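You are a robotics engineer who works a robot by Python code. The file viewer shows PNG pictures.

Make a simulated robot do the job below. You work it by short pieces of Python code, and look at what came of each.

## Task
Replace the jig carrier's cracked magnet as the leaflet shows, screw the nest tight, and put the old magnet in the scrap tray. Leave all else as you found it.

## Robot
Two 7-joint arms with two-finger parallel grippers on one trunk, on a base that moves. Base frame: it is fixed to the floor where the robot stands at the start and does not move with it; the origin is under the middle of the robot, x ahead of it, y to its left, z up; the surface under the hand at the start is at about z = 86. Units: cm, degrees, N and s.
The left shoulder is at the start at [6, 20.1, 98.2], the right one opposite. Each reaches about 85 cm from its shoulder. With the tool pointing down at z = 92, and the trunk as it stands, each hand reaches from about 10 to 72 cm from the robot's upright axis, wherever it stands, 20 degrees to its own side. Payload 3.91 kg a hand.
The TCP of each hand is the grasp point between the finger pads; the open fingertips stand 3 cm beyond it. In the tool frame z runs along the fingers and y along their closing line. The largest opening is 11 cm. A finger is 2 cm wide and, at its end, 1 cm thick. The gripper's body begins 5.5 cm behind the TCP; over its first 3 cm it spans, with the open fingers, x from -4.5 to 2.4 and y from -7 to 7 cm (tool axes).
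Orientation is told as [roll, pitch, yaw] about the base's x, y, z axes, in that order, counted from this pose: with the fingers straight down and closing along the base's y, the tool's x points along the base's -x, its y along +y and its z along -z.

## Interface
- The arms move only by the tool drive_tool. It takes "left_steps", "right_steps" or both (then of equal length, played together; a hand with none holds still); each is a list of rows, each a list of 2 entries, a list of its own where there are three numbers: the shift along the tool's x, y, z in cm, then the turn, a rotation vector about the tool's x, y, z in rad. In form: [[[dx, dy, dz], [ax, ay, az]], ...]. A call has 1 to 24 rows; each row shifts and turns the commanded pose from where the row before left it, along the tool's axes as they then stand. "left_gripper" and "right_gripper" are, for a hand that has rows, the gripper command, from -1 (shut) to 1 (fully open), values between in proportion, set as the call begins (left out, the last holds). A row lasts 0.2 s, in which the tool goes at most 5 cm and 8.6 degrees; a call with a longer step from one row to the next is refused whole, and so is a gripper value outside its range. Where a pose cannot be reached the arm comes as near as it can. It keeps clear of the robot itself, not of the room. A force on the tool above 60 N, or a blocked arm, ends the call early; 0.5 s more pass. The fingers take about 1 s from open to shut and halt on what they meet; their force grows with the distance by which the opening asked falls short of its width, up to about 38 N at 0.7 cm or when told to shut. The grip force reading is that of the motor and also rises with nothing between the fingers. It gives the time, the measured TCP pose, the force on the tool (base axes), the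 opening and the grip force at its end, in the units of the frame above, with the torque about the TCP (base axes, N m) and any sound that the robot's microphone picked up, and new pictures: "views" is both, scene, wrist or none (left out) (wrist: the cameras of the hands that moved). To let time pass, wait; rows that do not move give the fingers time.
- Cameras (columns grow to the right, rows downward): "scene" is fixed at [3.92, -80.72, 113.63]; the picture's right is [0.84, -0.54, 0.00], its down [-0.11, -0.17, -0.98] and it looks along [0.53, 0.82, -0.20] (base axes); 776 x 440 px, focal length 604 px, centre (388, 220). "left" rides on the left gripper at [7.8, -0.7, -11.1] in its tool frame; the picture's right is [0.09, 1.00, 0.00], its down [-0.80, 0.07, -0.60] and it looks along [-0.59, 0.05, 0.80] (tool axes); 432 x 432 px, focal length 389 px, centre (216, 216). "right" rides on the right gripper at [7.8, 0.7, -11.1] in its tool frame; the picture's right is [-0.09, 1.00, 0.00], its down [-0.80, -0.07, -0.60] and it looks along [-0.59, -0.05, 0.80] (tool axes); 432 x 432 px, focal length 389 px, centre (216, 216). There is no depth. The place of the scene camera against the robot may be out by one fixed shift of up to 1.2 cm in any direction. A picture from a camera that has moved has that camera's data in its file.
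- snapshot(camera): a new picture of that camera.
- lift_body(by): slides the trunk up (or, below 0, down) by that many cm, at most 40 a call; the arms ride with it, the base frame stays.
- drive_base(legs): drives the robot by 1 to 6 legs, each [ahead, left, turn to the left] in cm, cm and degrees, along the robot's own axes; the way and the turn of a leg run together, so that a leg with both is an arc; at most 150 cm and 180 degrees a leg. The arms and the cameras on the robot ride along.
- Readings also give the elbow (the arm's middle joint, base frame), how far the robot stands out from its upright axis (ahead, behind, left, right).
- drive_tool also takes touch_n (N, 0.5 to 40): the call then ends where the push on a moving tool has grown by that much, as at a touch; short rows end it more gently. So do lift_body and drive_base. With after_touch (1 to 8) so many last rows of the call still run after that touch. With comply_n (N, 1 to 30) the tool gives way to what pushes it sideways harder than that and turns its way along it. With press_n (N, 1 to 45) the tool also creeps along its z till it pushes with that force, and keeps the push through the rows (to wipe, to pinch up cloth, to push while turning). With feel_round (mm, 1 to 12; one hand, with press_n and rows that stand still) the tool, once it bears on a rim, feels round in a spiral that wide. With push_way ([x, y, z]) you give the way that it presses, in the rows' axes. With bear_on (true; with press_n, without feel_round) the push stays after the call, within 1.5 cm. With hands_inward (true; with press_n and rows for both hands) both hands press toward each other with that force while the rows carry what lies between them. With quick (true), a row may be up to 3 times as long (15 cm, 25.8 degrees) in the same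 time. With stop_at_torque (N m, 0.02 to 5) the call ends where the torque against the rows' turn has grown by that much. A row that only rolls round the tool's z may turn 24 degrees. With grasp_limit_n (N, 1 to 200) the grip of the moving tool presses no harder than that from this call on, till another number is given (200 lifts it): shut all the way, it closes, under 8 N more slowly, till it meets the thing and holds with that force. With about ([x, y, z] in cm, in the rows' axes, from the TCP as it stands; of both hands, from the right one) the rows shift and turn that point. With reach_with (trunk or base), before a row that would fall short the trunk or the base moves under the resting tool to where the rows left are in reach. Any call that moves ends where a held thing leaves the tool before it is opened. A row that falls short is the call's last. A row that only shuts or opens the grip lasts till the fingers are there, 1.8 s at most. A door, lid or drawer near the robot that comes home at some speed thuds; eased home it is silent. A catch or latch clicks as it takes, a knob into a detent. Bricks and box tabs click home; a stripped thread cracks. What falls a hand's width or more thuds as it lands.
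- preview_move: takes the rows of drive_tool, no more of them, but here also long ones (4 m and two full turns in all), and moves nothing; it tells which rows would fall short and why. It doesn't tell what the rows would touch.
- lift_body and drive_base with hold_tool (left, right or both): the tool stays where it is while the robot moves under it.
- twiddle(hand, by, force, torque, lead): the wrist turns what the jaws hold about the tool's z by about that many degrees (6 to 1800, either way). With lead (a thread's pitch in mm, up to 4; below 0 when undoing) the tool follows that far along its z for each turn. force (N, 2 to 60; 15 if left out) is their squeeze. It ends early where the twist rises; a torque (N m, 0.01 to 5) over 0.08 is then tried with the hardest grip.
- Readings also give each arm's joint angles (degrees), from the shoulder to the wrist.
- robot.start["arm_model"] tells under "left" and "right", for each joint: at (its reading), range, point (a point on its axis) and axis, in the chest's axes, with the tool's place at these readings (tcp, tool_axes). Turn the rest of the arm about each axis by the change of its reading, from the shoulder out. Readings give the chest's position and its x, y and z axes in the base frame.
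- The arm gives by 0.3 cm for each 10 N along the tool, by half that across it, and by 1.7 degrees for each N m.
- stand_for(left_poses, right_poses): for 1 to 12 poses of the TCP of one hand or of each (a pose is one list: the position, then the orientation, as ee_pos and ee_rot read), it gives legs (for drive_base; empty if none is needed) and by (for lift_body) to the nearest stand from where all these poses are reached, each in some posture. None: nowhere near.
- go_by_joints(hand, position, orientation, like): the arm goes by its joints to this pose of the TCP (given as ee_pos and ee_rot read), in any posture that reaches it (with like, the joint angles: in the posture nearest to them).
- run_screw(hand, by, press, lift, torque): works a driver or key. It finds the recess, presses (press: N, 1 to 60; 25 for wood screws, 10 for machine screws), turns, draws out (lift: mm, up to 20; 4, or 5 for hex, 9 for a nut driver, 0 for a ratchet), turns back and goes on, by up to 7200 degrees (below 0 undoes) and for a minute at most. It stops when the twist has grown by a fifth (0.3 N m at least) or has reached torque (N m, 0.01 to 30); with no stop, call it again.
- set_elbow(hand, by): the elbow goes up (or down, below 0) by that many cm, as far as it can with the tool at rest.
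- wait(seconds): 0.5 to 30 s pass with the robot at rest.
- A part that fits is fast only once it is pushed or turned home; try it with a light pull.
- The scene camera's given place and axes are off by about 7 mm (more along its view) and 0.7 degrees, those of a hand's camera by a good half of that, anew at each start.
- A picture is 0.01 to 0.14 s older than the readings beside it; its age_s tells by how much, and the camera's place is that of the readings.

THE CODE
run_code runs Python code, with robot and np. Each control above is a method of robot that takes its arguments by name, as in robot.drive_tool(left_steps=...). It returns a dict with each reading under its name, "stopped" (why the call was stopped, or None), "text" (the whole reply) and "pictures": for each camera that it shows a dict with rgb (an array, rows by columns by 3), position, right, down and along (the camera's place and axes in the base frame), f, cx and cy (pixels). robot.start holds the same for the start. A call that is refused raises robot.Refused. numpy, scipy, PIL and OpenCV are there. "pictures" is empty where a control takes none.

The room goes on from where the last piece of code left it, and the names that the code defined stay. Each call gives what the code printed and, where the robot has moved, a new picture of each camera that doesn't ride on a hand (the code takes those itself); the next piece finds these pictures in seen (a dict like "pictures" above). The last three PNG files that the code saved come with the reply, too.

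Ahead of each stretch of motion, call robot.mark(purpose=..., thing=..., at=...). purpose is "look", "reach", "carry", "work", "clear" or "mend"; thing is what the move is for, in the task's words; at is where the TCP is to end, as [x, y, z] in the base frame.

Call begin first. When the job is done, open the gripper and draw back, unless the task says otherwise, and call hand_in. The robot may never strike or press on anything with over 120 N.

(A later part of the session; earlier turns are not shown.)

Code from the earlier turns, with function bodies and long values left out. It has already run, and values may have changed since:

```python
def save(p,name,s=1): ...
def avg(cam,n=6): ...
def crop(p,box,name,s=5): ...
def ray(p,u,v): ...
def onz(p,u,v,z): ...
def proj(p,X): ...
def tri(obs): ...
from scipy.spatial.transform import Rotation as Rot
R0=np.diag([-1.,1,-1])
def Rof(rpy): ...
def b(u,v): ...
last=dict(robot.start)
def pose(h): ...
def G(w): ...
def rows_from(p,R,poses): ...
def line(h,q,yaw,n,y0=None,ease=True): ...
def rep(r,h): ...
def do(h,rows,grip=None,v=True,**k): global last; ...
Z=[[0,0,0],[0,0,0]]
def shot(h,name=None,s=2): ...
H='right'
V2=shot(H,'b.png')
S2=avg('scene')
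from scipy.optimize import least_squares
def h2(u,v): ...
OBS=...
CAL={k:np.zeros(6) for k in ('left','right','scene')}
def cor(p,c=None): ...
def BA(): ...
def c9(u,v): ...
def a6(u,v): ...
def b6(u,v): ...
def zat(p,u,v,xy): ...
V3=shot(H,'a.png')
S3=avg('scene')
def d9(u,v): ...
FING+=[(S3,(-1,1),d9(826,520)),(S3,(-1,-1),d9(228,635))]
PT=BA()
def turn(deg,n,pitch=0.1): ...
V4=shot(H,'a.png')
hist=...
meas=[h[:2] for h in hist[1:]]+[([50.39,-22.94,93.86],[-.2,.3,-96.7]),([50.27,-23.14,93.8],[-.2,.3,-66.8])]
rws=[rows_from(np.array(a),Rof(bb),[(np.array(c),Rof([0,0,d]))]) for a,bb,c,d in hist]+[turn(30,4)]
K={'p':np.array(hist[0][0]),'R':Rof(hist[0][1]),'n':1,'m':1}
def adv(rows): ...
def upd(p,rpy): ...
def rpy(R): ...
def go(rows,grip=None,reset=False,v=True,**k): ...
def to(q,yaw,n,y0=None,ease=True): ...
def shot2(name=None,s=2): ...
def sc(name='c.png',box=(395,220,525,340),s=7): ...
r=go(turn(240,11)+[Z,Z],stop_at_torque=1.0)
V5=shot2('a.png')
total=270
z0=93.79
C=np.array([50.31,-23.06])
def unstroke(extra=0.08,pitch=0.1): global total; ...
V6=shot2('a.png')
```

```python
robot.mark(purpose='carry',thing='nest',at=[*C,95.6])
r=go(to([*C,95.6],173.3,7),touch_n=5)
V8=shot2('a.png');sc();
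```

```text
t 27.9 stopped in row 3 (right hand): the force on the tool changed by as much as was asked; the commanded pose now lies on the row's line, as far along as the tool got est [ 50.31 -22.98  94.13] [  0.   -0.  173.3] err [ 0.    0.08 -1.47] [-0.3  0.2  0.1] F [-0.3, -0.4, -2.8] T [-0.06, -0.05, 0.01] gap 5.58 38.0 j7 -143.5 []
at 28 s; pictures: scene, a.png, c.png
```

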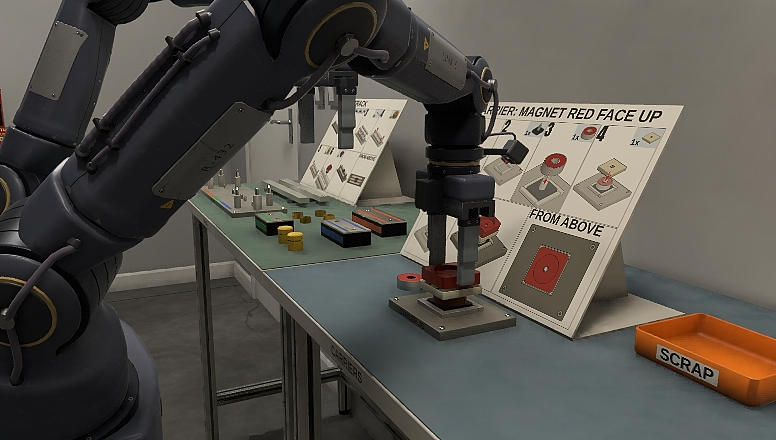

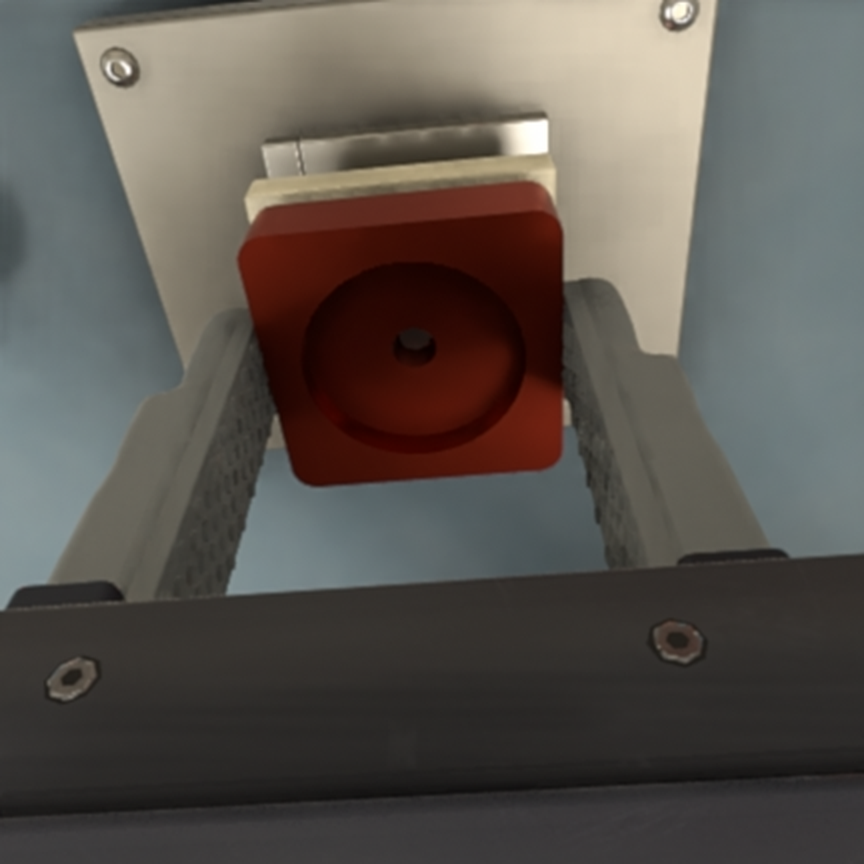

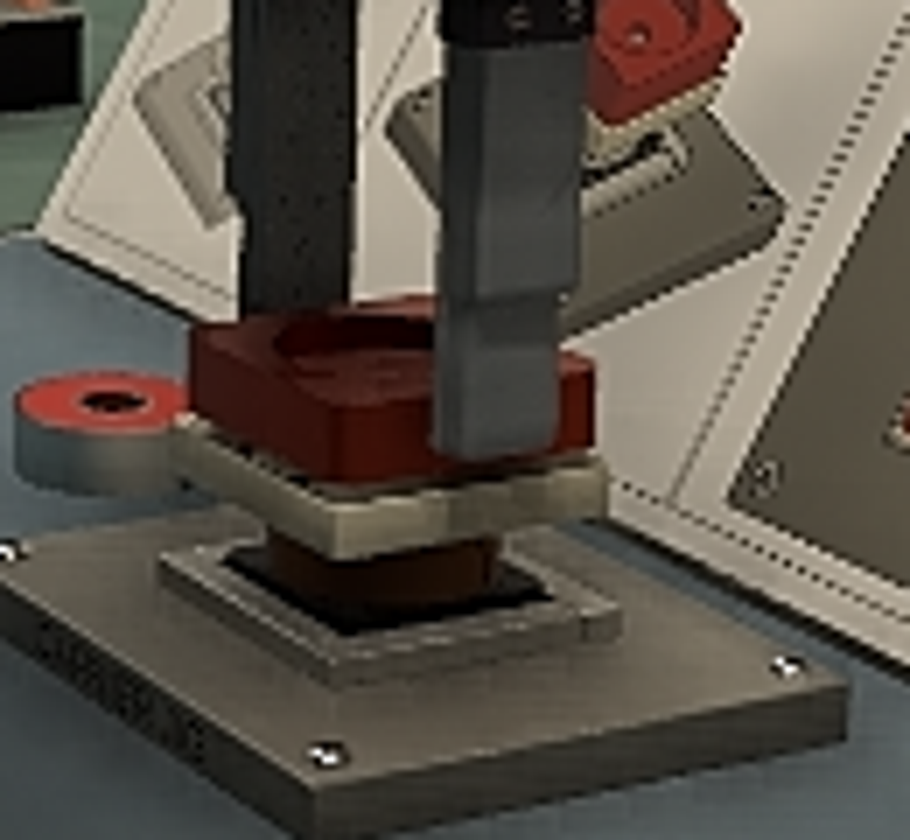

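```python
K['p']=np.array([*C,94.2]);K['n']=2
unstroke(extra=0.15);V9=shot2('a.png');sc();
```

```text
t 35.2 None est [ 50.3  -23.05  94.2 ] [  0.    0.  173.3] err [-0.02  0.04 -0.17] [-0.2  0.   0.2] F [-2.0, -0.7, -2.6] T [-0.1, 0.14, -0.05] gap 5.56 37.8 j7 -144.0 []
1080
at 35 s; pictures: scene, a.png, c.png
```

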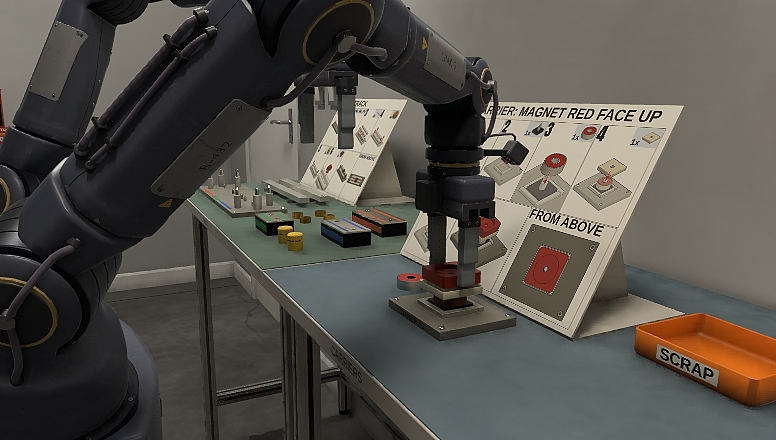

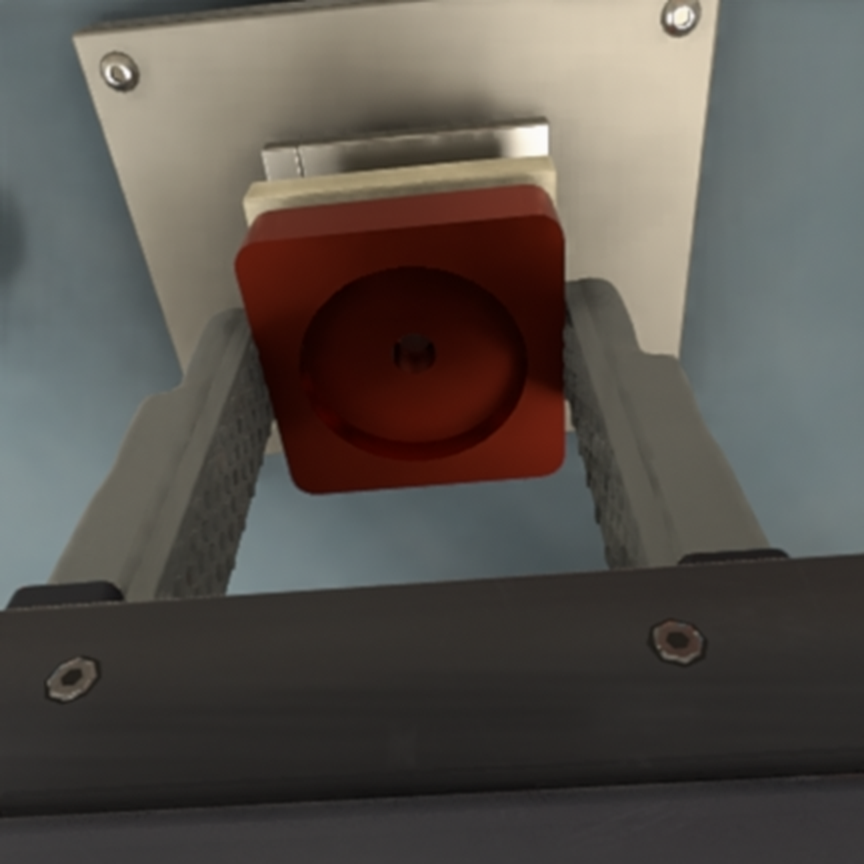

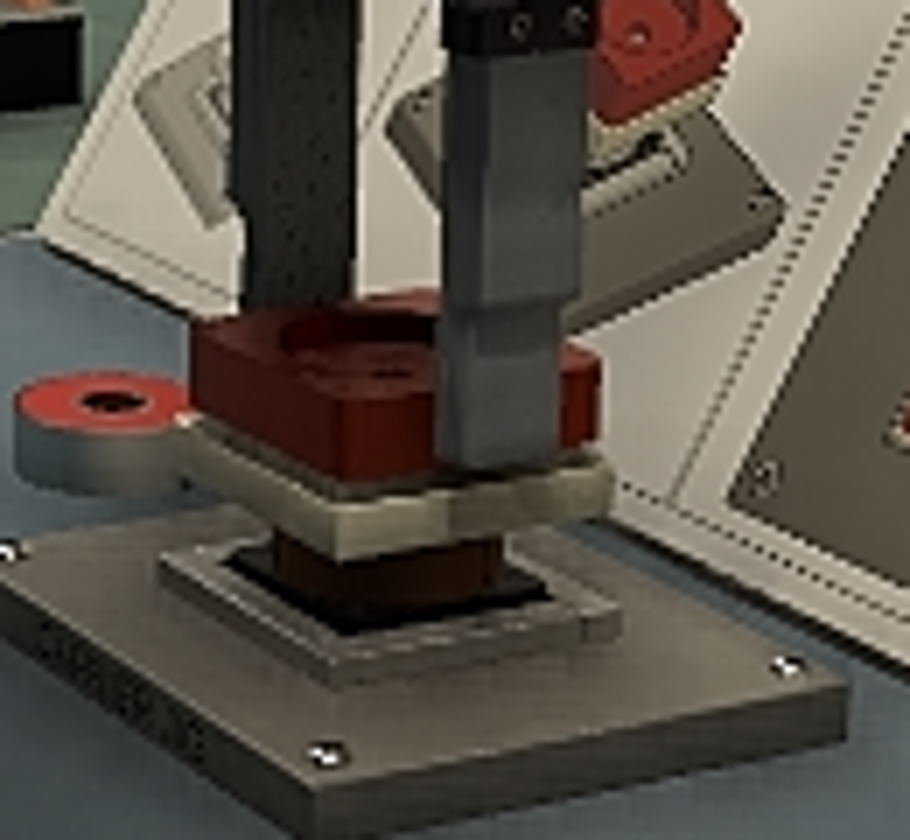

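```python
K['p'][2]=94.12
unstroke(extra=0.14,pitch=0.14);V10=shot2('a.png');sc();
```

```text
t 43.2 None est [ 50.35 -23.06  94.42] [ -0.   -0.  173.3] err [ 0.19  0.02 -0.17] [0.1 0.1 0.3] F [0.0, -0.1, -0.7] T [0.0, 0.0, -0.01] gap 5.55 37.8 j7 -144.6 []
1350
at 43 s; pictures: scene, a.png, c.png
```

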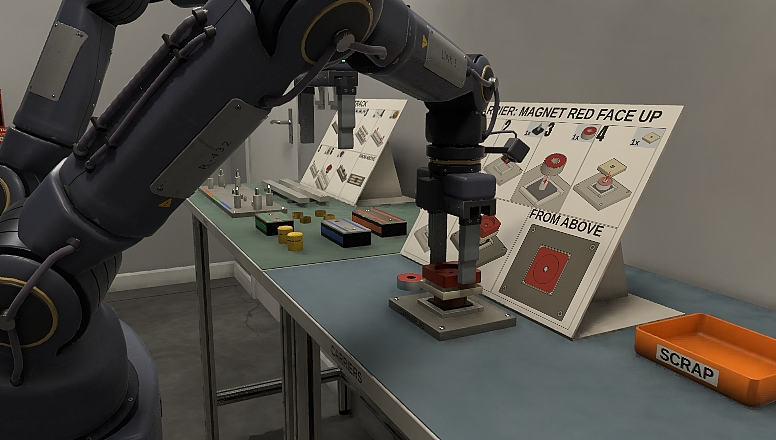

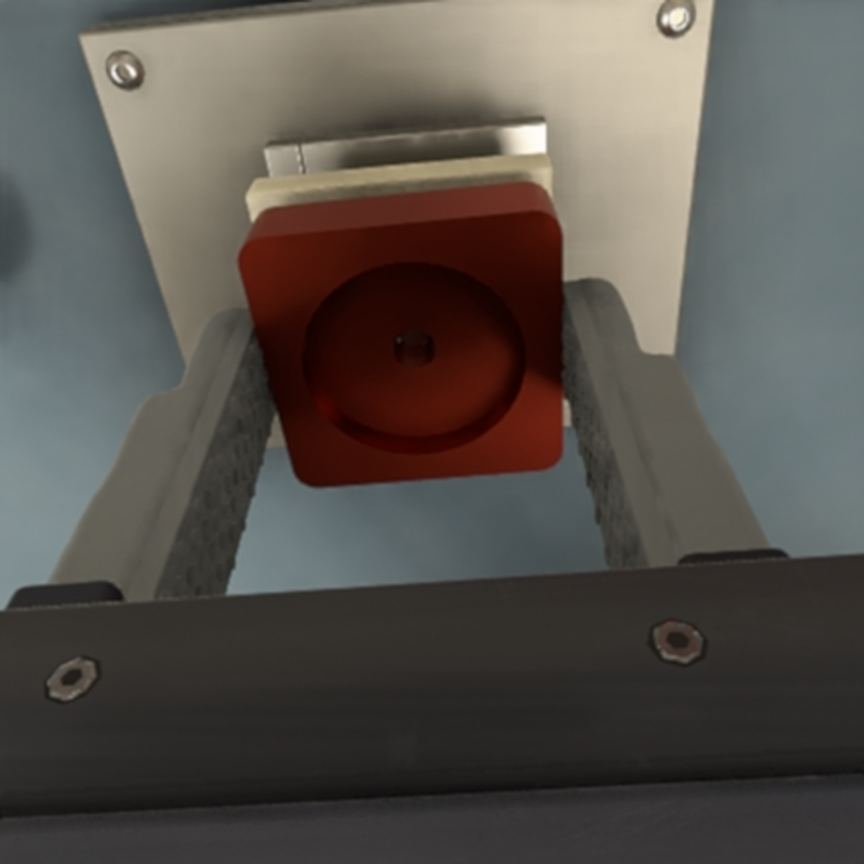

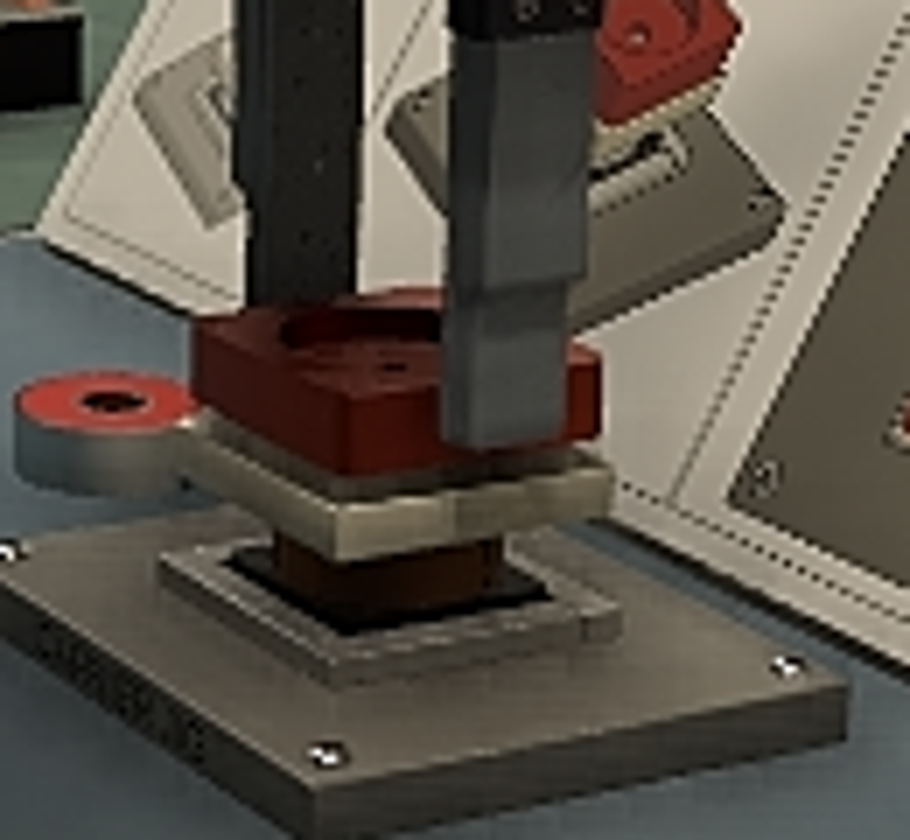

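```python
OFF=K['p'].copy()
robot.mark(purpose='carry',thing='nest',at=[*OFF[:2],97])
r=go(to([*OFF[:2],97],173.3,6),touch_n=5)
V11=shot2('a.png');S11=sc();
```

```text
t 44.6 stopped in row 6 (right hand): the held thing left the tool; the commanded pose is now the measured one est [ 50.38 -22.93  96.76] [ -0.   -0.  173.3] err [ 0.03  0.13 -0.24] [0.2 0.1 0.1] F [-0.6, 0.0, -0.2] T [-0.02, 0.02, 0.01] gap 4.57 0.0 j7 -145.2 []
at 45 s; pictures: scene, a.png, c.png
```

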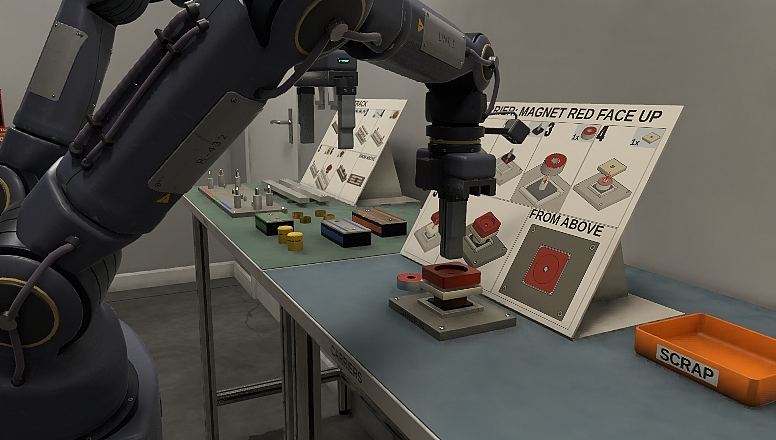

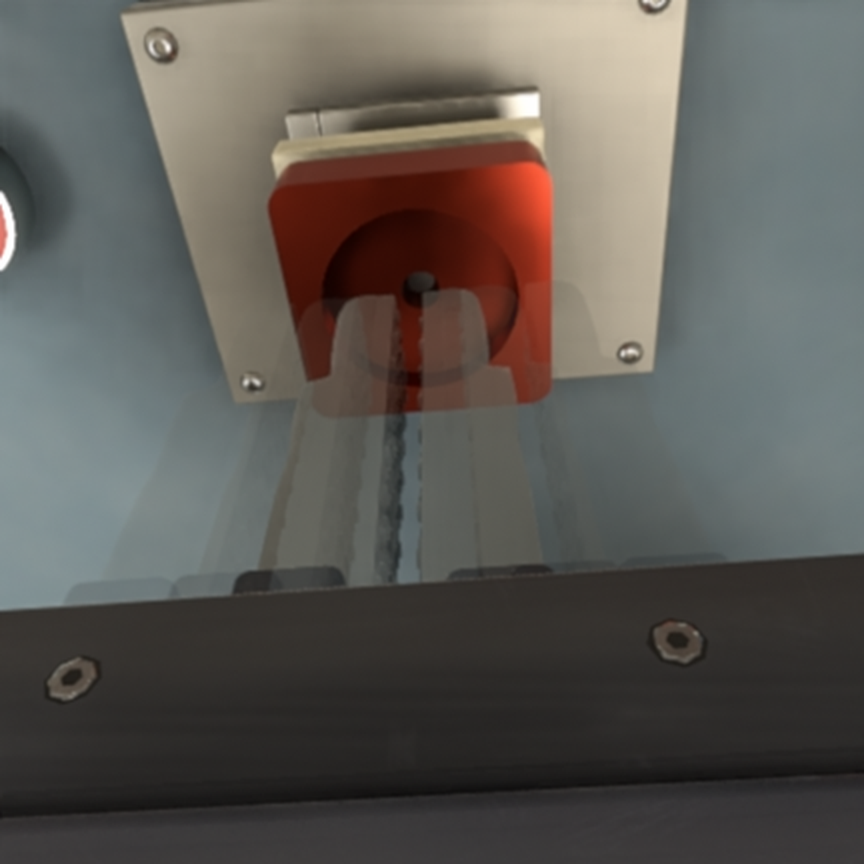

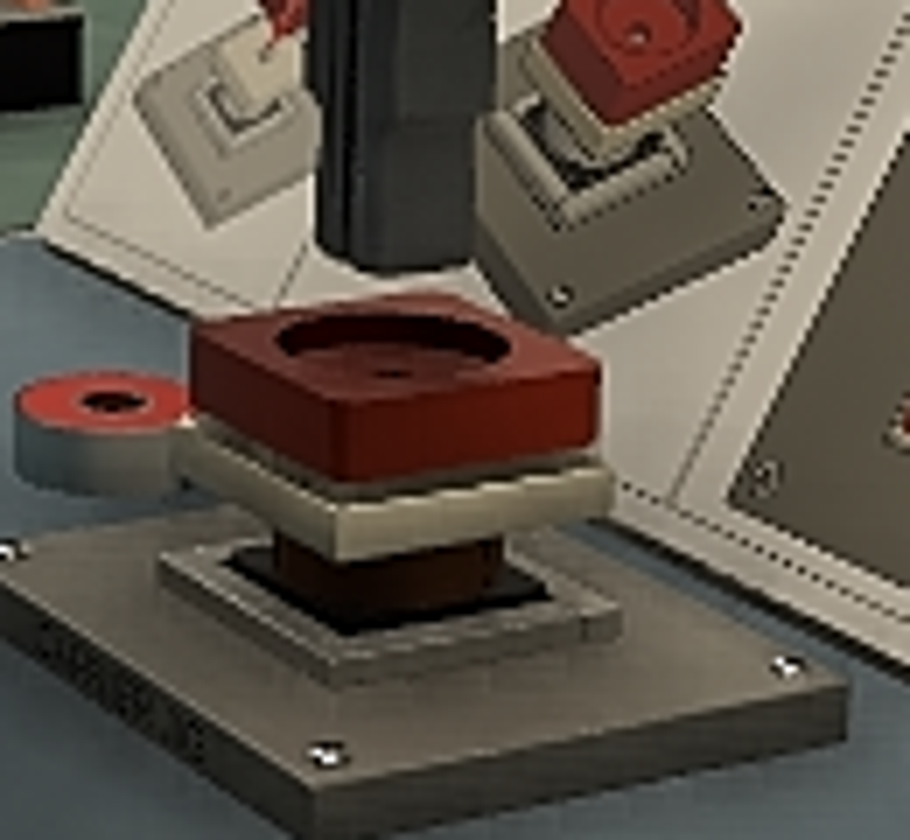

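```python
print(r['text'])
V12=shot2('a.png');S12=sc('c.png',(410,250,500,320),12);crop(S2,(410,250,500,320),'b.png',12)
s=robot.snapshot(camera='right');print(s.keys(),s['text'],{k:v for k,v in s['pictures']['right'].items() if k!='rgb'})
```

```text
t: 44.6
left_ee_pos: [44.52, -0.42, 109.2]
left_ee_rot: [0.0, 0.1, 0.0]
left_force: [0.3, 0.1, -0.3]
left_torque: [0.0, 0.0, -0.01]
left_finger_gap: 11.0
left_grip_force: 0.1
left_joint angles: [-40.8, 32.6, -4.4, 68.1, -13.6, 91.6, 38.0]
left_elbow: [19.65, 18.74, 128.91]
right_ee_pos: [50.38, -22.93, 96.76]
right_ee_rot: [-0.2, -0.1, 173.4]
right_force: [-0.6, 0.0, -0.2]
right_torque: [-0.02, 0.02, 0.01]
right_finger_gap: 4.57
right_grip_force: 0.0
right_joint angles: [25.8, 33.8, 47.3, 84.2, -43.7, 81.9, -145.2]
right_elbow: [22.64, -37.16, 121.72]
right joints allow a turn about the tool's z of: [340.0, -30.0]
trunk travel left (down, up): [-42.5, 16.5]
robot x, y, heading: [-0.05, -0.18, -0.1]
stands out: [60.7, 28.7, 29.8, 45.6]
chest position: [0.26, -0.09, 97.99]
chest axes: [[1.0, 0.0, -0.0019], [0.0, 1.0, 0.0008], [0.0019, -0.0008, 1.0]]
stopped in row 6 (right hand): the held thing left the tool; the commanded pose is now the measured one
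dict_keys(['stopped', 'text', 'taken', 'pictures']) taken {'position': array([ 57.99, -24.46, 107.88]), 'right': array([-0.1999, -0.9798, -0.0019]), 'down': array([-0.7862,  0.1593,  0.5971]), 'along': array([-0.5848,  0.1209, -0.8021]), 'f': 388.9, 'cx': 216.0, 'cy': 216.0, 'age_s': 0.049}
at 45 s; pictures: a.png, c.png, b.png
```

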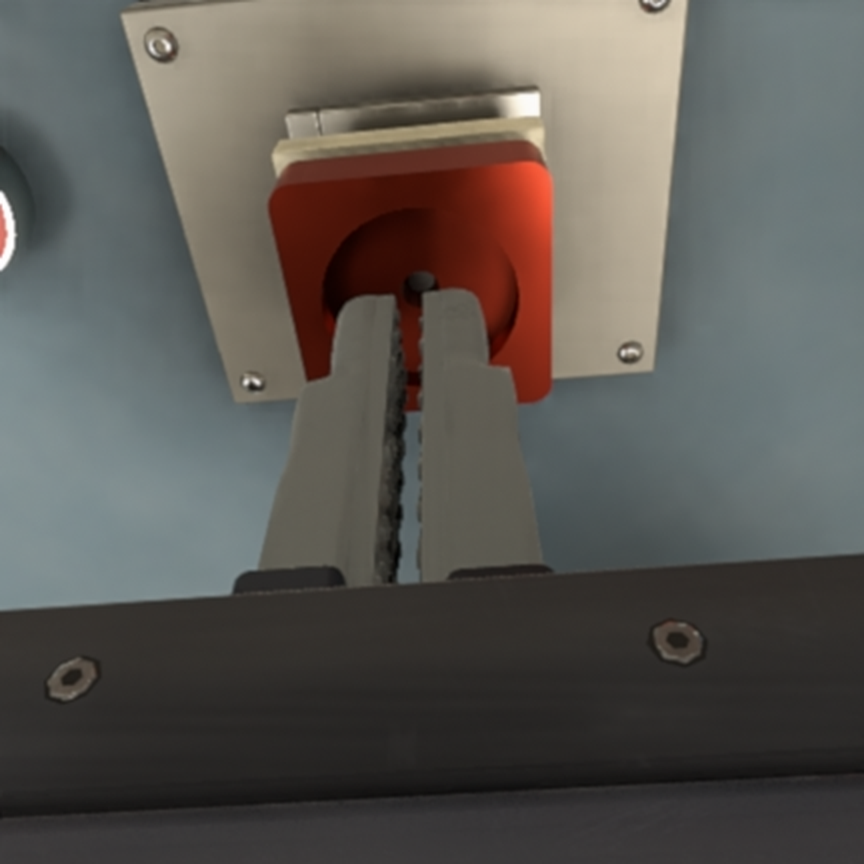

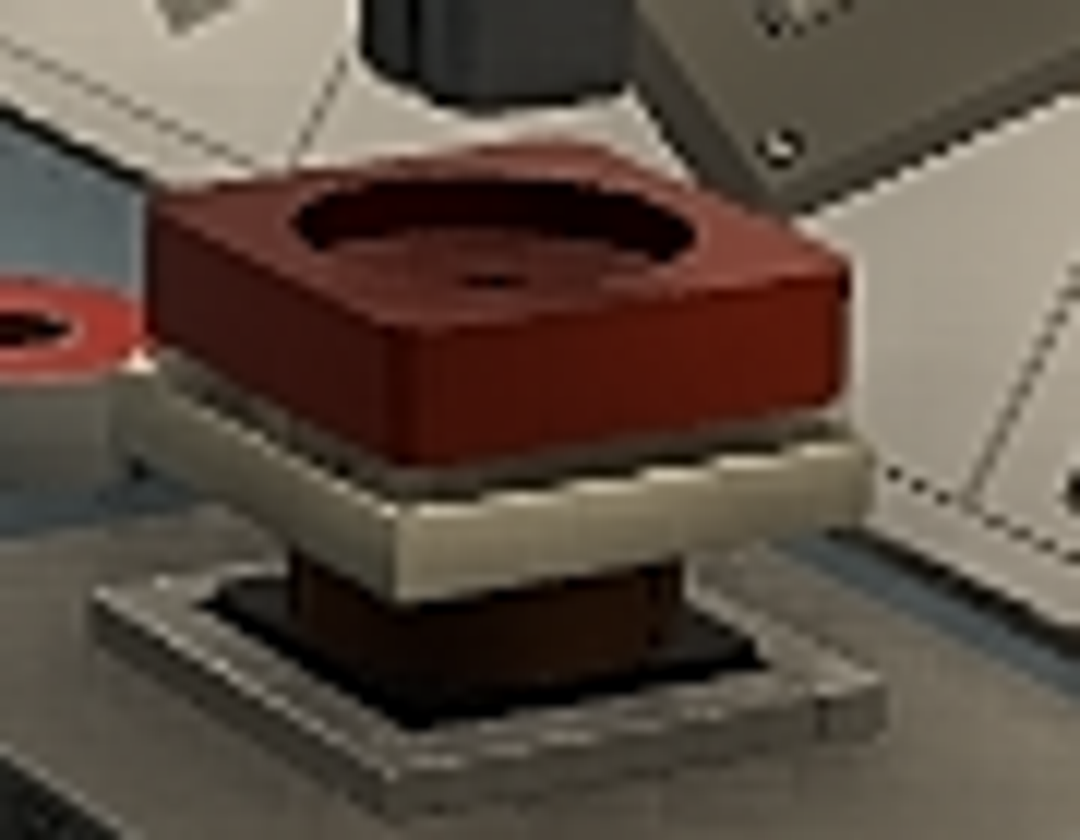

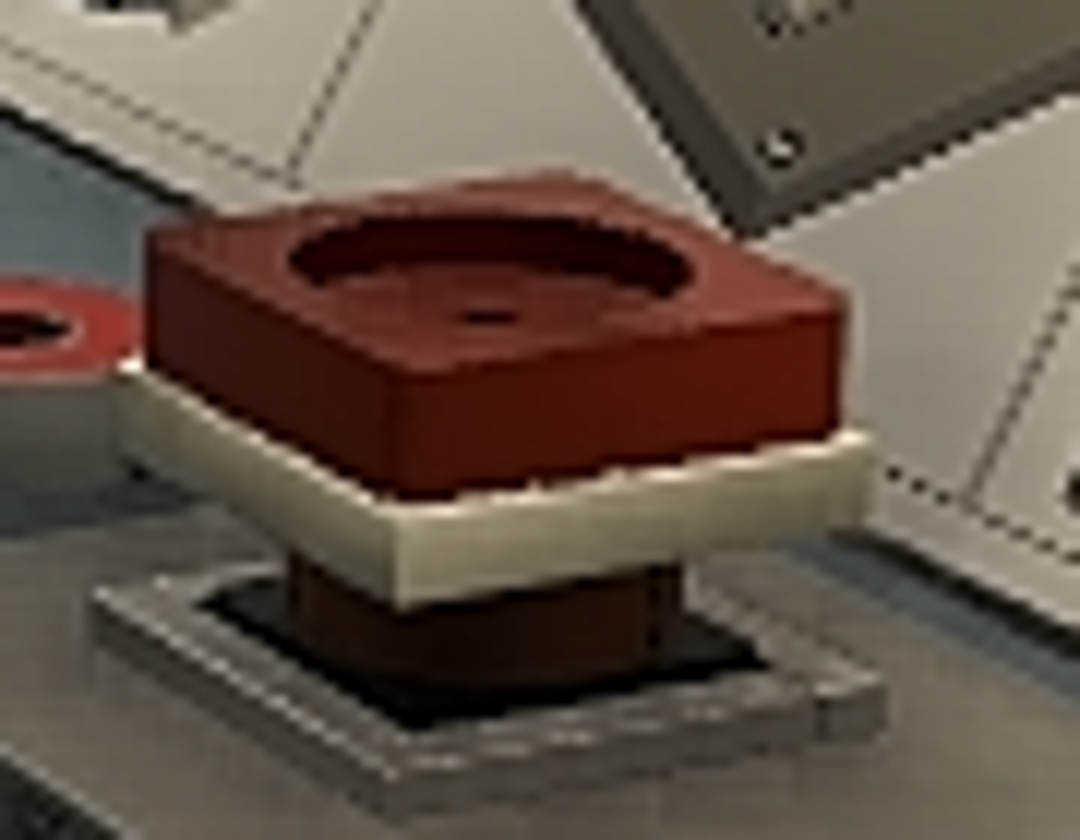

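```python
for V,d in [(V4,{'A':(163,380),'B':(485,494),'C':(729,123),'l2':(756,400.5),'cA':(133,394),'cB':(497,519)}),
            (V5,{'C':(117,75),'B':(680.5,18)}),(V6,{'C':(118.5,72.5),'B':(681.5,15)}),
            (V12,{'C':(161,44.5),'D':(252.5,381.5),'A':(630,352),'cA':(653,371)})]:
    for n,q in d.items(): OBS[n].append((V,*h2(*q)))
def pert(p,e):
    D=Rot.from_rotvec(e[3:]).as_matrix()
    return {**p,'position':p['tp']+e[:3]+D@(p['position']-p['tp']),'right':D@p['right'],'down':D@p['down'],'along':D@p['along'],'tp':p['tp']+e[:3],'tR':D@p['tR']}
def BA2():
    names=list(OBS);X0=[PT[n] if n in PT else tri(OBS[n])[0] for n in names]
    vs=[]
    for n in names:
        for p,u,v in OBS[n]:
            if p['hand']=='right' and not any(p is q for q in vs): vs.append(p)
    ix={id(p):i for i,p in enumerate(vs)};ix[id(S2)]=ix[id(V2)];ix[id(S3)]=ix[id(V3)];o=20+3*len(names)
    def f(x):
        Cc={'left':x[0:6],'right':x[6:12],'scene':x[12:18]};tip,hw=x[18:20];r=[];E=x[o:].reshape(-1,6);cache={}
        def cam(p):
            if id(p) not in cache: cache[id(p)]=cor(pert(p,E[ix[id(p)]]) if p['hand']=='right' else p,Cc[p['hand']])
            return cache[id(p)]
        X={n:x[20+3*i:23+3*i] for i,n in enumerate(names)}
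        for n in names:
            for p,u,v in OBS[n]: r+=list((proj(cam(p),X[n])-[u,v])/0.4)
        for p,(sx,sy),uv in FING:
            q=pert(p,E[ix[id(p)]]) if id(p) in ix else p
            r+=list((proj(cam(p),q['tp']+q['tR']@np.array([sx*hw,sy*p['gap']/2,tip]))-uv)/.8)
        for k,(a,bb) in {'left':(.3,.4),'right':(.3,.35),'scene':(.7,.6)}.items(): r+=list(Cc[k][:3]/a)+list(np.degrees(Cc[k][3:])/bb)
        r+=[(tip-2.25)/.01,(hw-1)/.1]+list(E[:,:3].ravel()/.07)+list(np.degrees(E[:,3:]).ravel()/.2)
        r+=[(X[k][2]-X['A'][2])/.03 for k in 'BCD']
        return np.array(r)
    s=least_squares(f,np.r_[CAL['left'],CAL['right'],CAL['scene'],2.25,1,np.ravel(X0),np.zeros(6*len(vs))],loss='soft_l1');x=s.x
    for i,k in enumerate(('left','right','scene')): CAL[k]=x[6*i:6*i+6];print(k,CAL[k][:3].round(2),np.degrees(CAL[k][3:]).round(2))
    print('rms',np.sqrt(np.mean(s.fun**2)),np.abs(s.fun).max())
    for i,n in enumerate(names):PT[n]=x[20+3*i:23+3*i];print(n,PT[n].round(2))
    for p,e in zip(vs,x[o:].reshape(-1,6)):
        q=pert(p,e);p['e']=e;print(p['tp'].round(2),q['tp'].round(2),rpy(q['tR']).round(2))
BA2()
```

```text
left [0.14 0.45 0.3 ] [ 0.07 -0.57 -0.27]
right [0.32 0.32 0.29] [0.04 0.06 0.3 ]
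scene [-0.34 -0.64  1.51] [ 0.13  0.12 -0.04]
rms 0.7108212544493563 2.4501361349847173
A [ 44.9 -28.1  88.1]
B [ 54.1  -29.16  88.11]
C [ 55.4  -17.98  88.13]
D [ 46.19 -16.94  88.1 ]
lc [ 56.57 -36.83  87.34]
l1 [ 57.83 -33.92  89.09]
l2 [ 59.03 -23.43  89.14]
stud [ 50.18 -23.06  91.87]
cA [ 44.13 -28.77  88.05]
cB [ 54.74 -29.98  88.09]
mag [ 52.99 -10.52  88.28]
ll [61.28  4.43 87.32]
[ 38.1  -42.33 105.26] [ 38.12 -42.23 105.26] [0.29 0.13 0.11]
[ 47.23 -26.54 103.24] [ 47.19 -26.49 103.14] [  0.07   0.29 -49.8 ]
[ 50.57 -23.14  98.43] [ 50.56 -23.11  98.47] [ -0.35  -0.42 -96.01]
[ 50.22 -23.12  93.57] [ 50.11 -23.11  93.64] [ 3.700e-01 -1.000e-02 -9.648e+01]
[ 50.27 -23.14  93.8 ] [ 50.21 -23.12  93.78] [ -0.2    0.29 -66.92]
[ 50.38 -22.93  96.76] [ 50.44 -22.98  96.73] [-4.0000e-02  8.0000e-02  1.7345e+02]
[ 50.32 -23.05  93.86] [ 50.37 -23.09  93.78] [-9.0000e-02 -1.4000e-01  1.7322e+02]
[ 50.33 -23.05  94.01] [ 50.35 -23.07  94.06] [-1.0000e-02  3.0000e-02  1.7336e+02]
at 45 s; pictures: none, as the robot has not moved
```

```python
K['p']=np.array([50.39,-22.97,96.75]);K['n']=2
C=np.array([50.27,-23.06])
robot.mark(purpose='mend',thing='nest',at=[*C,94.0])
r=go(to([*C,96.5],83.3,5,y0=173,ease=False),grip=G(8.6))
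r=go(to([*C,93.98],-96.7,9,y0=83,ease=False))
V13=shot2('a.png');S13=sc();
```

```text
t 46.8 None est [ 50.28 -23.04  96.5 ] [ 0.  -0.  83.3] err [0.02 0.06 0.  ] [ 0.1 -0.   0.1] F [0.1, 0.0, 0.3] T [-0.02, 0.02, 0.02] gap 8.63 0.0 j7 -61.5 []
Traceback (most recent call last):
  File "code19", line 6, in <module>
    r=go(to([*C,93.98],-96.7,9,y0=83,ease=False))
  File "code11", line 17, in go
    r=do(H,rows,grip,v=False,**k);adv(rows)
  File "code4", line 27, in do
    r=robot.drive_tool(**a,**k); last={**last,**r}
Refused: row 1 steps farther than a row can; nothing moved
at 47 s; pictures: scene
```

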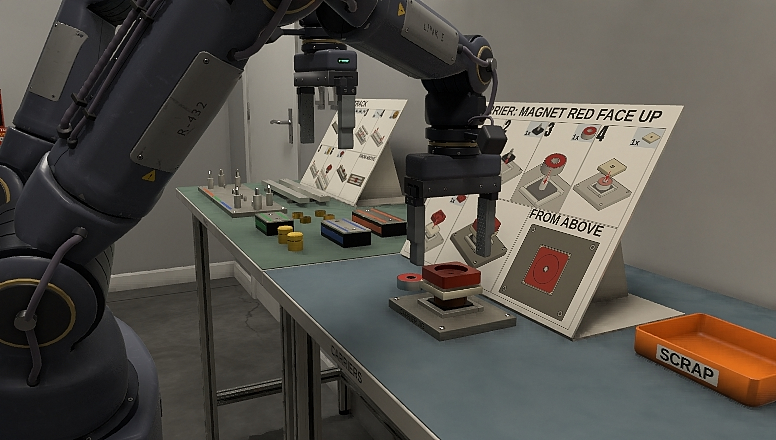

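```python
V13a=shot2()
r=go(to([*C,93.98],50,4,y0=83,ease=False)+turn(-146.7,7,0))
V13=shot2('a.png');S13=sc();
```

```text
t 49.4 None est [ 50.27 -23.06  93.98] [ -0.    0.  -96.7] err [-0.01 -0.02  0.01] [ 0.3  0.1 -0.2] F [0.2, 0.0, -0.1] T [0.05, -0.01, 0.02] gap 8.63 0.1 j7 107.4 []
at 49 s; pictures: scene, a.png, c.png
```

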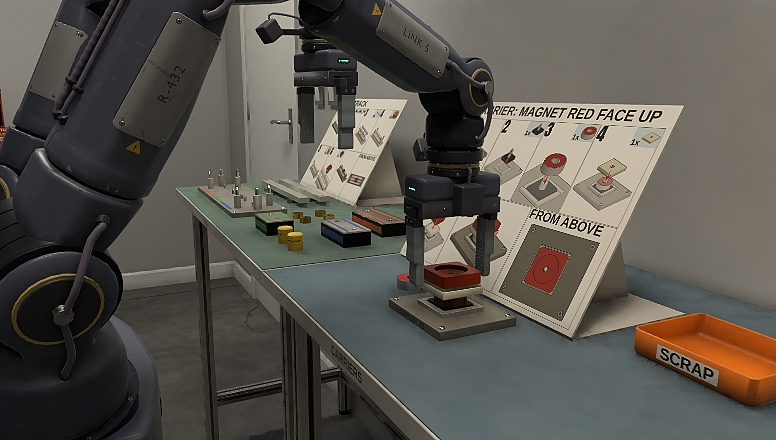

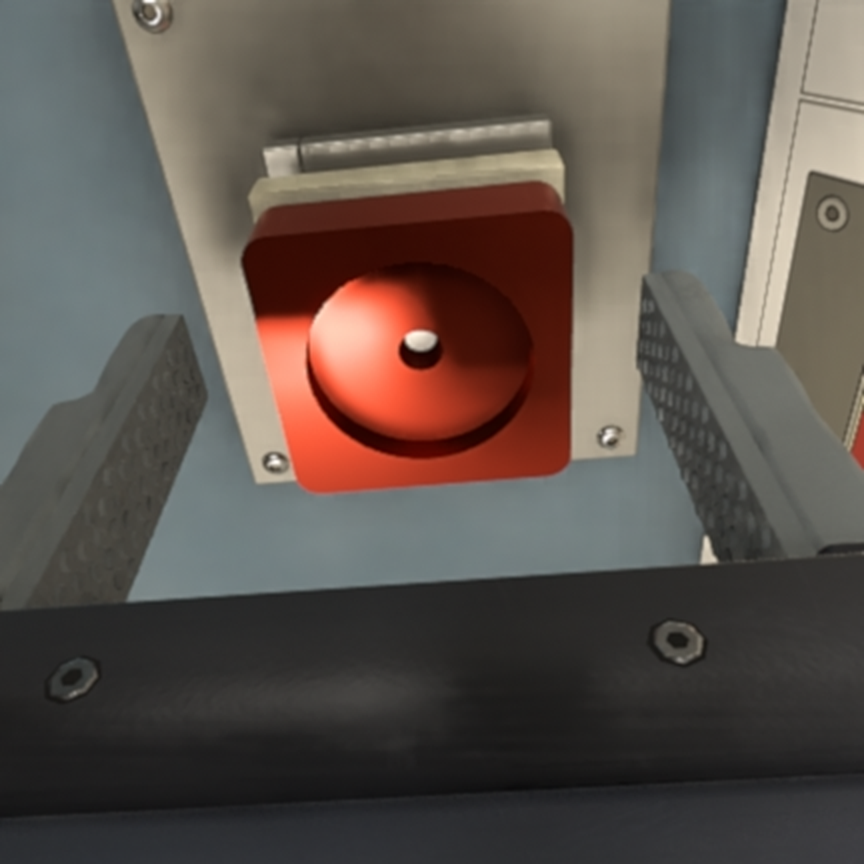

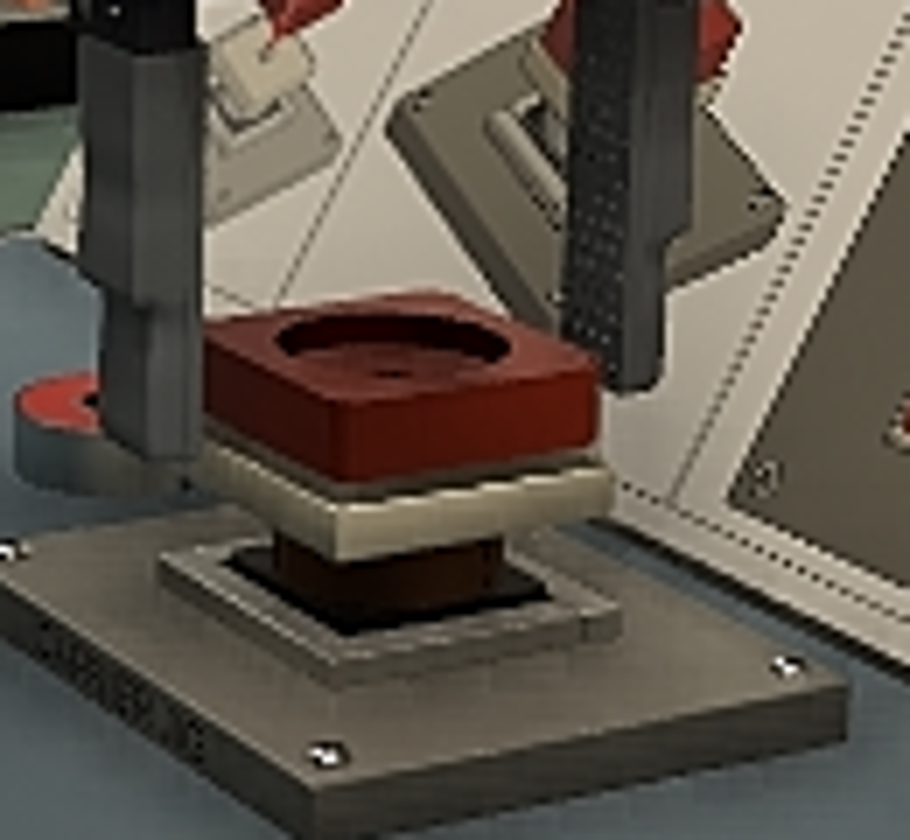

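```python
C=np.array([50.34,-23.06])
r=go(to([*C,93.92],-96.7,1)+[Z,Z],grip=-1,grasp_limit_n=22)
r=go(to([*C,94.24],-6.7,11,ease=False)+[Z,Z])
V14=shot2('a.png');S14=sc('c.png',(410,250,500,320),12);
```

```text
t 50.9 None est [ 50.32 -23.07  93.93] [  0.    0.  -96.7] err [-0.11 -0.04  0.06] [ 0.2 -0.2 -0.1] F [0.1, -0.2, -0.1] T [0.01, 0.04, 0.01] gap 5.63 0.1 j7 107.5 []
t 54.2 None est [ 50.33 -23.05  94.23] [ 0.  -0.  -6.7] err [-0.05  0.07 -0.05] [-0.  -0.2  0.1] F [2.3, -1.4, 1.1] T [-0.03, -0.06, -0.02] gap 5.57 19.2 j7 23.6 []
at 54 s; pictures: scene, a.png, c.png
```

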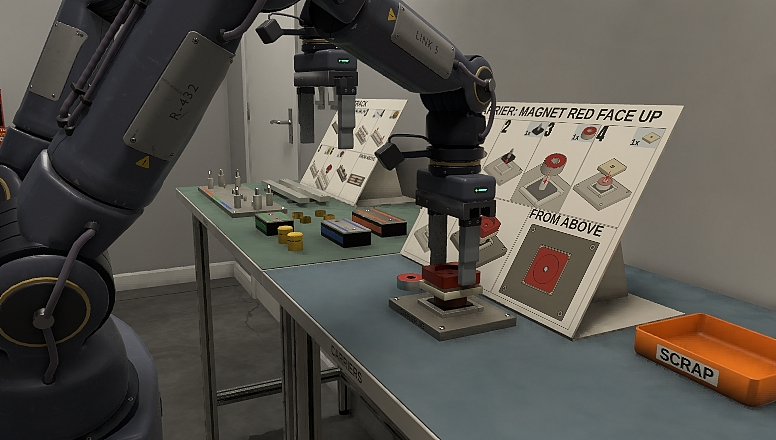

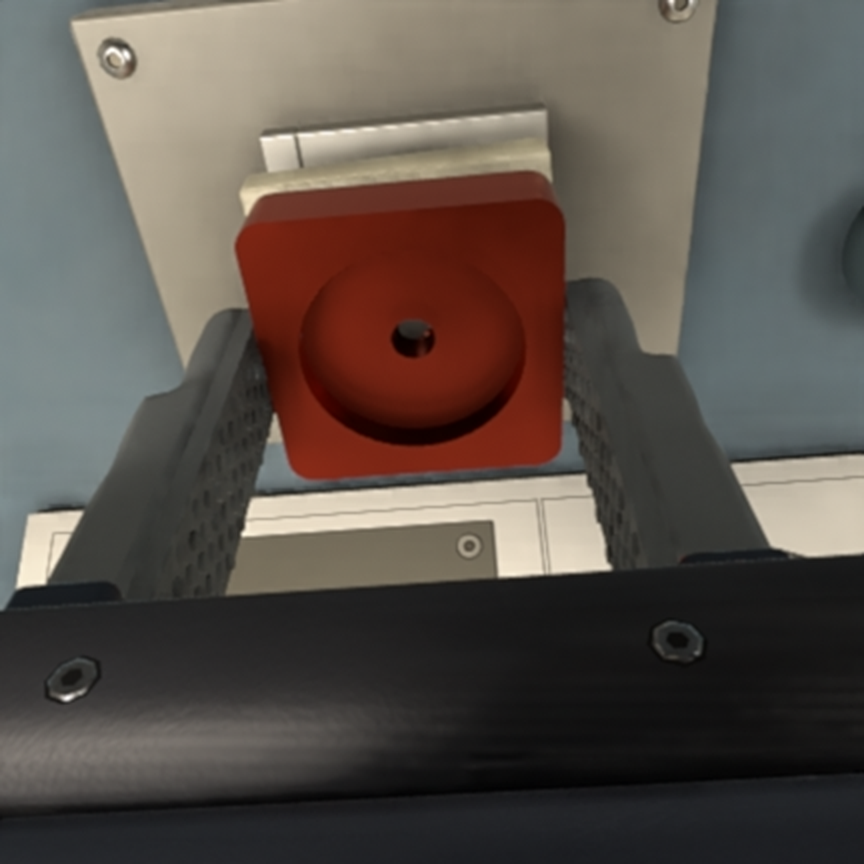

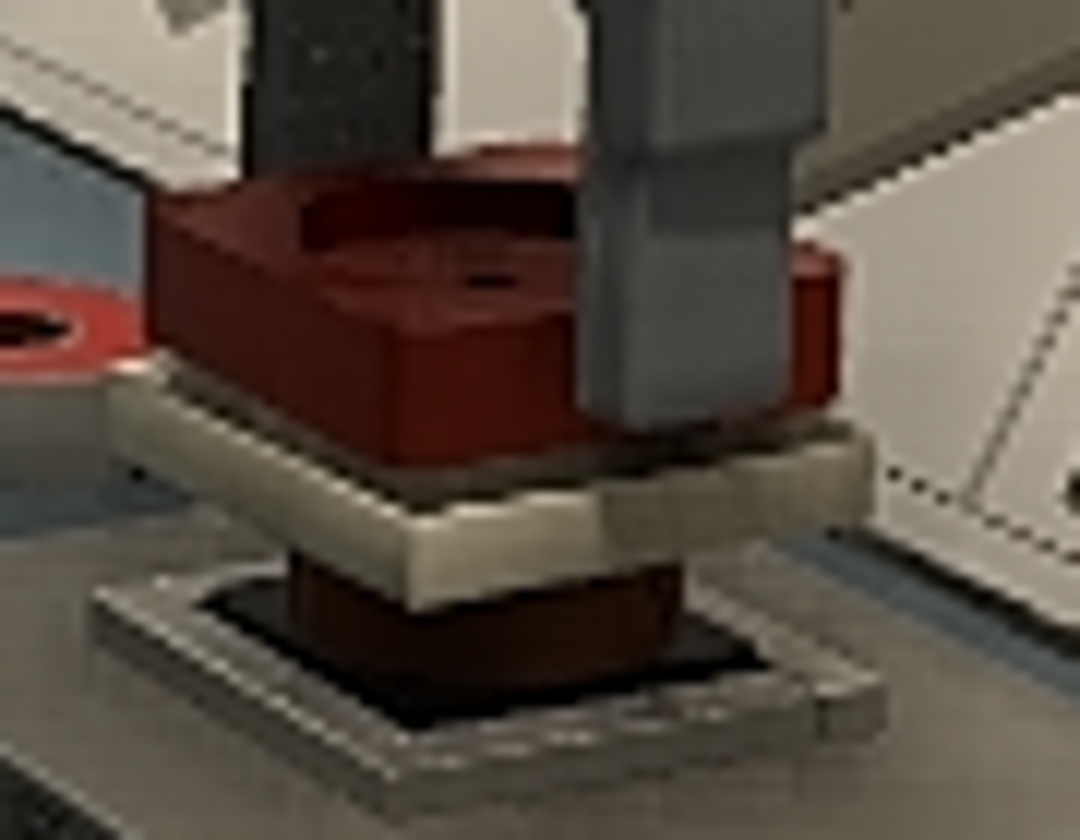

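```python
robot.mark(purpose='work',thing='nest',at=[*C,94.48])
r=go(to([*C,94.48],-6.7,2,ease=False)+[Z,Z]);print(r['text'][r['text'].find('right_ee_pos'):])
V15=shot2('a.png');S15=sc('c.png',(410,250,500,320),12);
```

```text
t 55.2 None est [ 50.34 -23.06  94.47] [ 0.   0.  -6.7] err [-0.01 -0.01 -0.05] [ 0.  -0.   0.2] F [-0.7, 0.0, -1.4] T [0.06, -0.02, 0.01] gap 5.57 19.4 j7 23.3 []
right_ee_pos: [50.33, -23.07, 94.43]
right_ee_rot: [0.0, 0.0, -6.5]
right_force: [-0.7, 0.0, -1.4]
right_mean force: [0.49, -0.24, -2.1]
right_torque: [0.06, -0.02, 0.01]
right_finger_gap: 5.57
right_grip_force: 19.4
right_joint angles: [4.4, 28.5, 12.1, 86.5, -27.4, 70.0, 23.3]
right_elbow: [21.98, -31.29, 125.45]
right joints allow a turn about the tool's z of: [160.0, -210.0]
trunk travel left (down, up): [-42.5, 16.5]
robot x, y, heading: [-0.05, -0.18, -0.1]
stands out: [55.1, 28.7, 29.8, 38.7]
chest position: [0.26, -0.08, 98.03]
chest axes: [[1.0, 0.0, -0.002], [0.0, 1.0, 0.0006], [0.002, -0.0006, 1.0]]
at 55 s; pictures: scene, a.png, c.png
```

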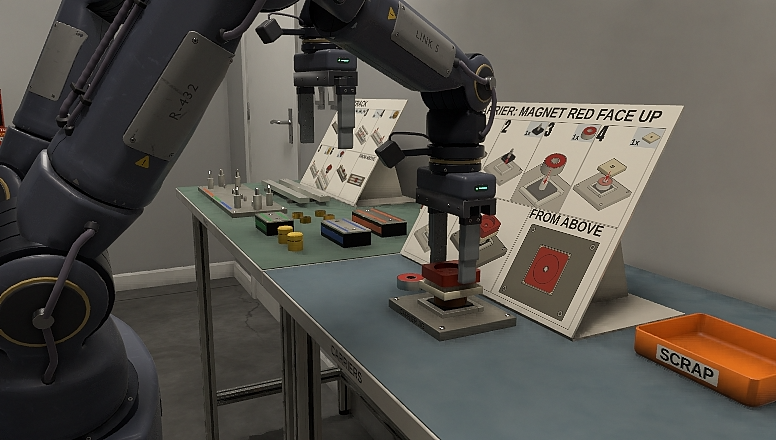

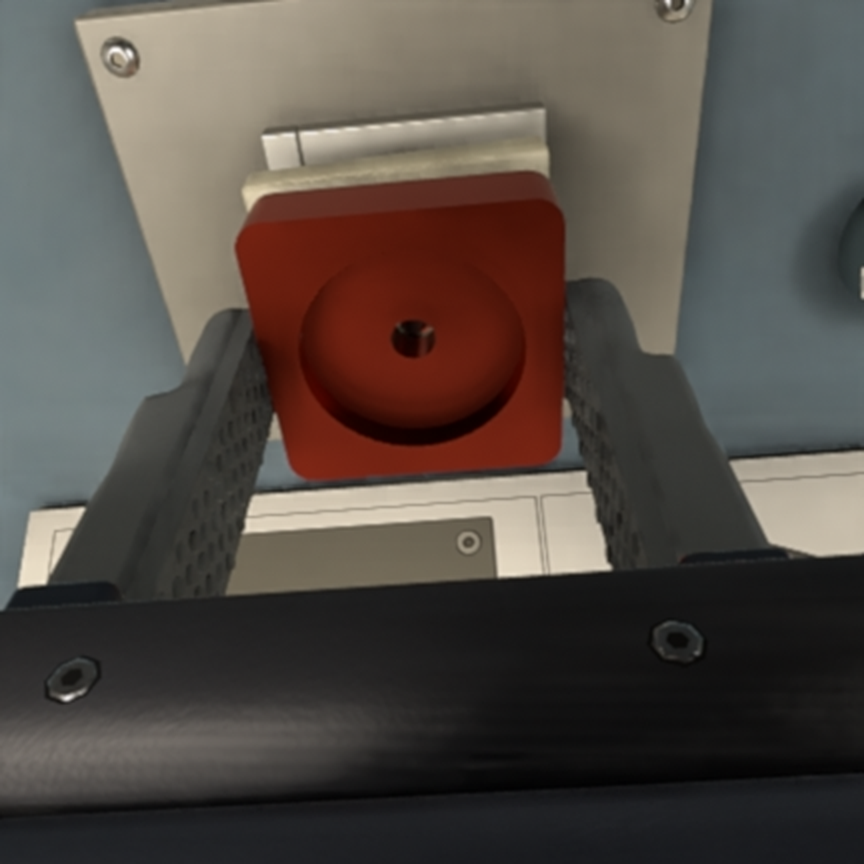

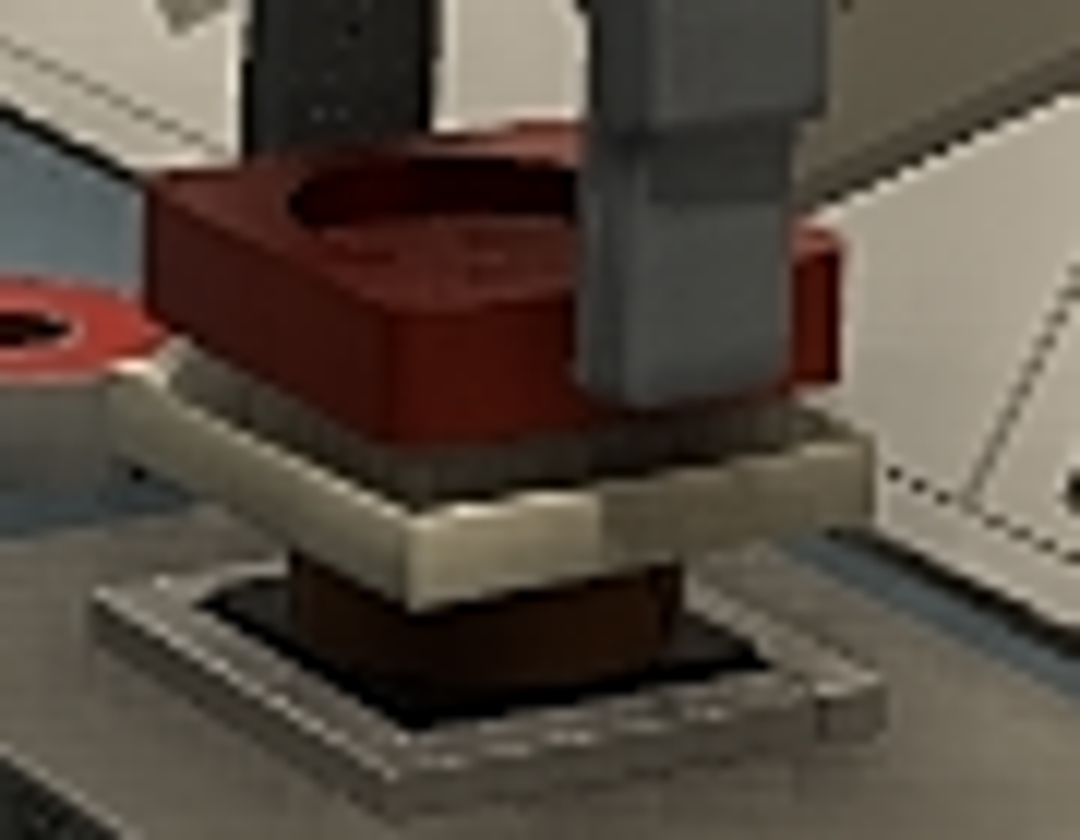

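```python
NEST_ON=dict(p=np.array([*C,94.23]),V14=V14,V15=V15)
robot.mark(purpose='carry',thing='nest',at=[*C,96.2])
r=go(to([*C,96.2],-6.7,7),touch_n=5)
V16=shot2('a.png');S16=sc('c.png',(410,240,500,320),12);
```

```text
t 57.0 None est [ 50.36 -23.04  96.2 ] [ 0.   0.  -6.7] err [0.09 0.12 0.02] [-0.   0.   0.1] F [0.9, 0.4, -1.0] T [0.02, -0.03, -0.04] gap 5.57 19.8 j7 23.0 []
at 57 s; pictures: scene, a.png, c.png
```

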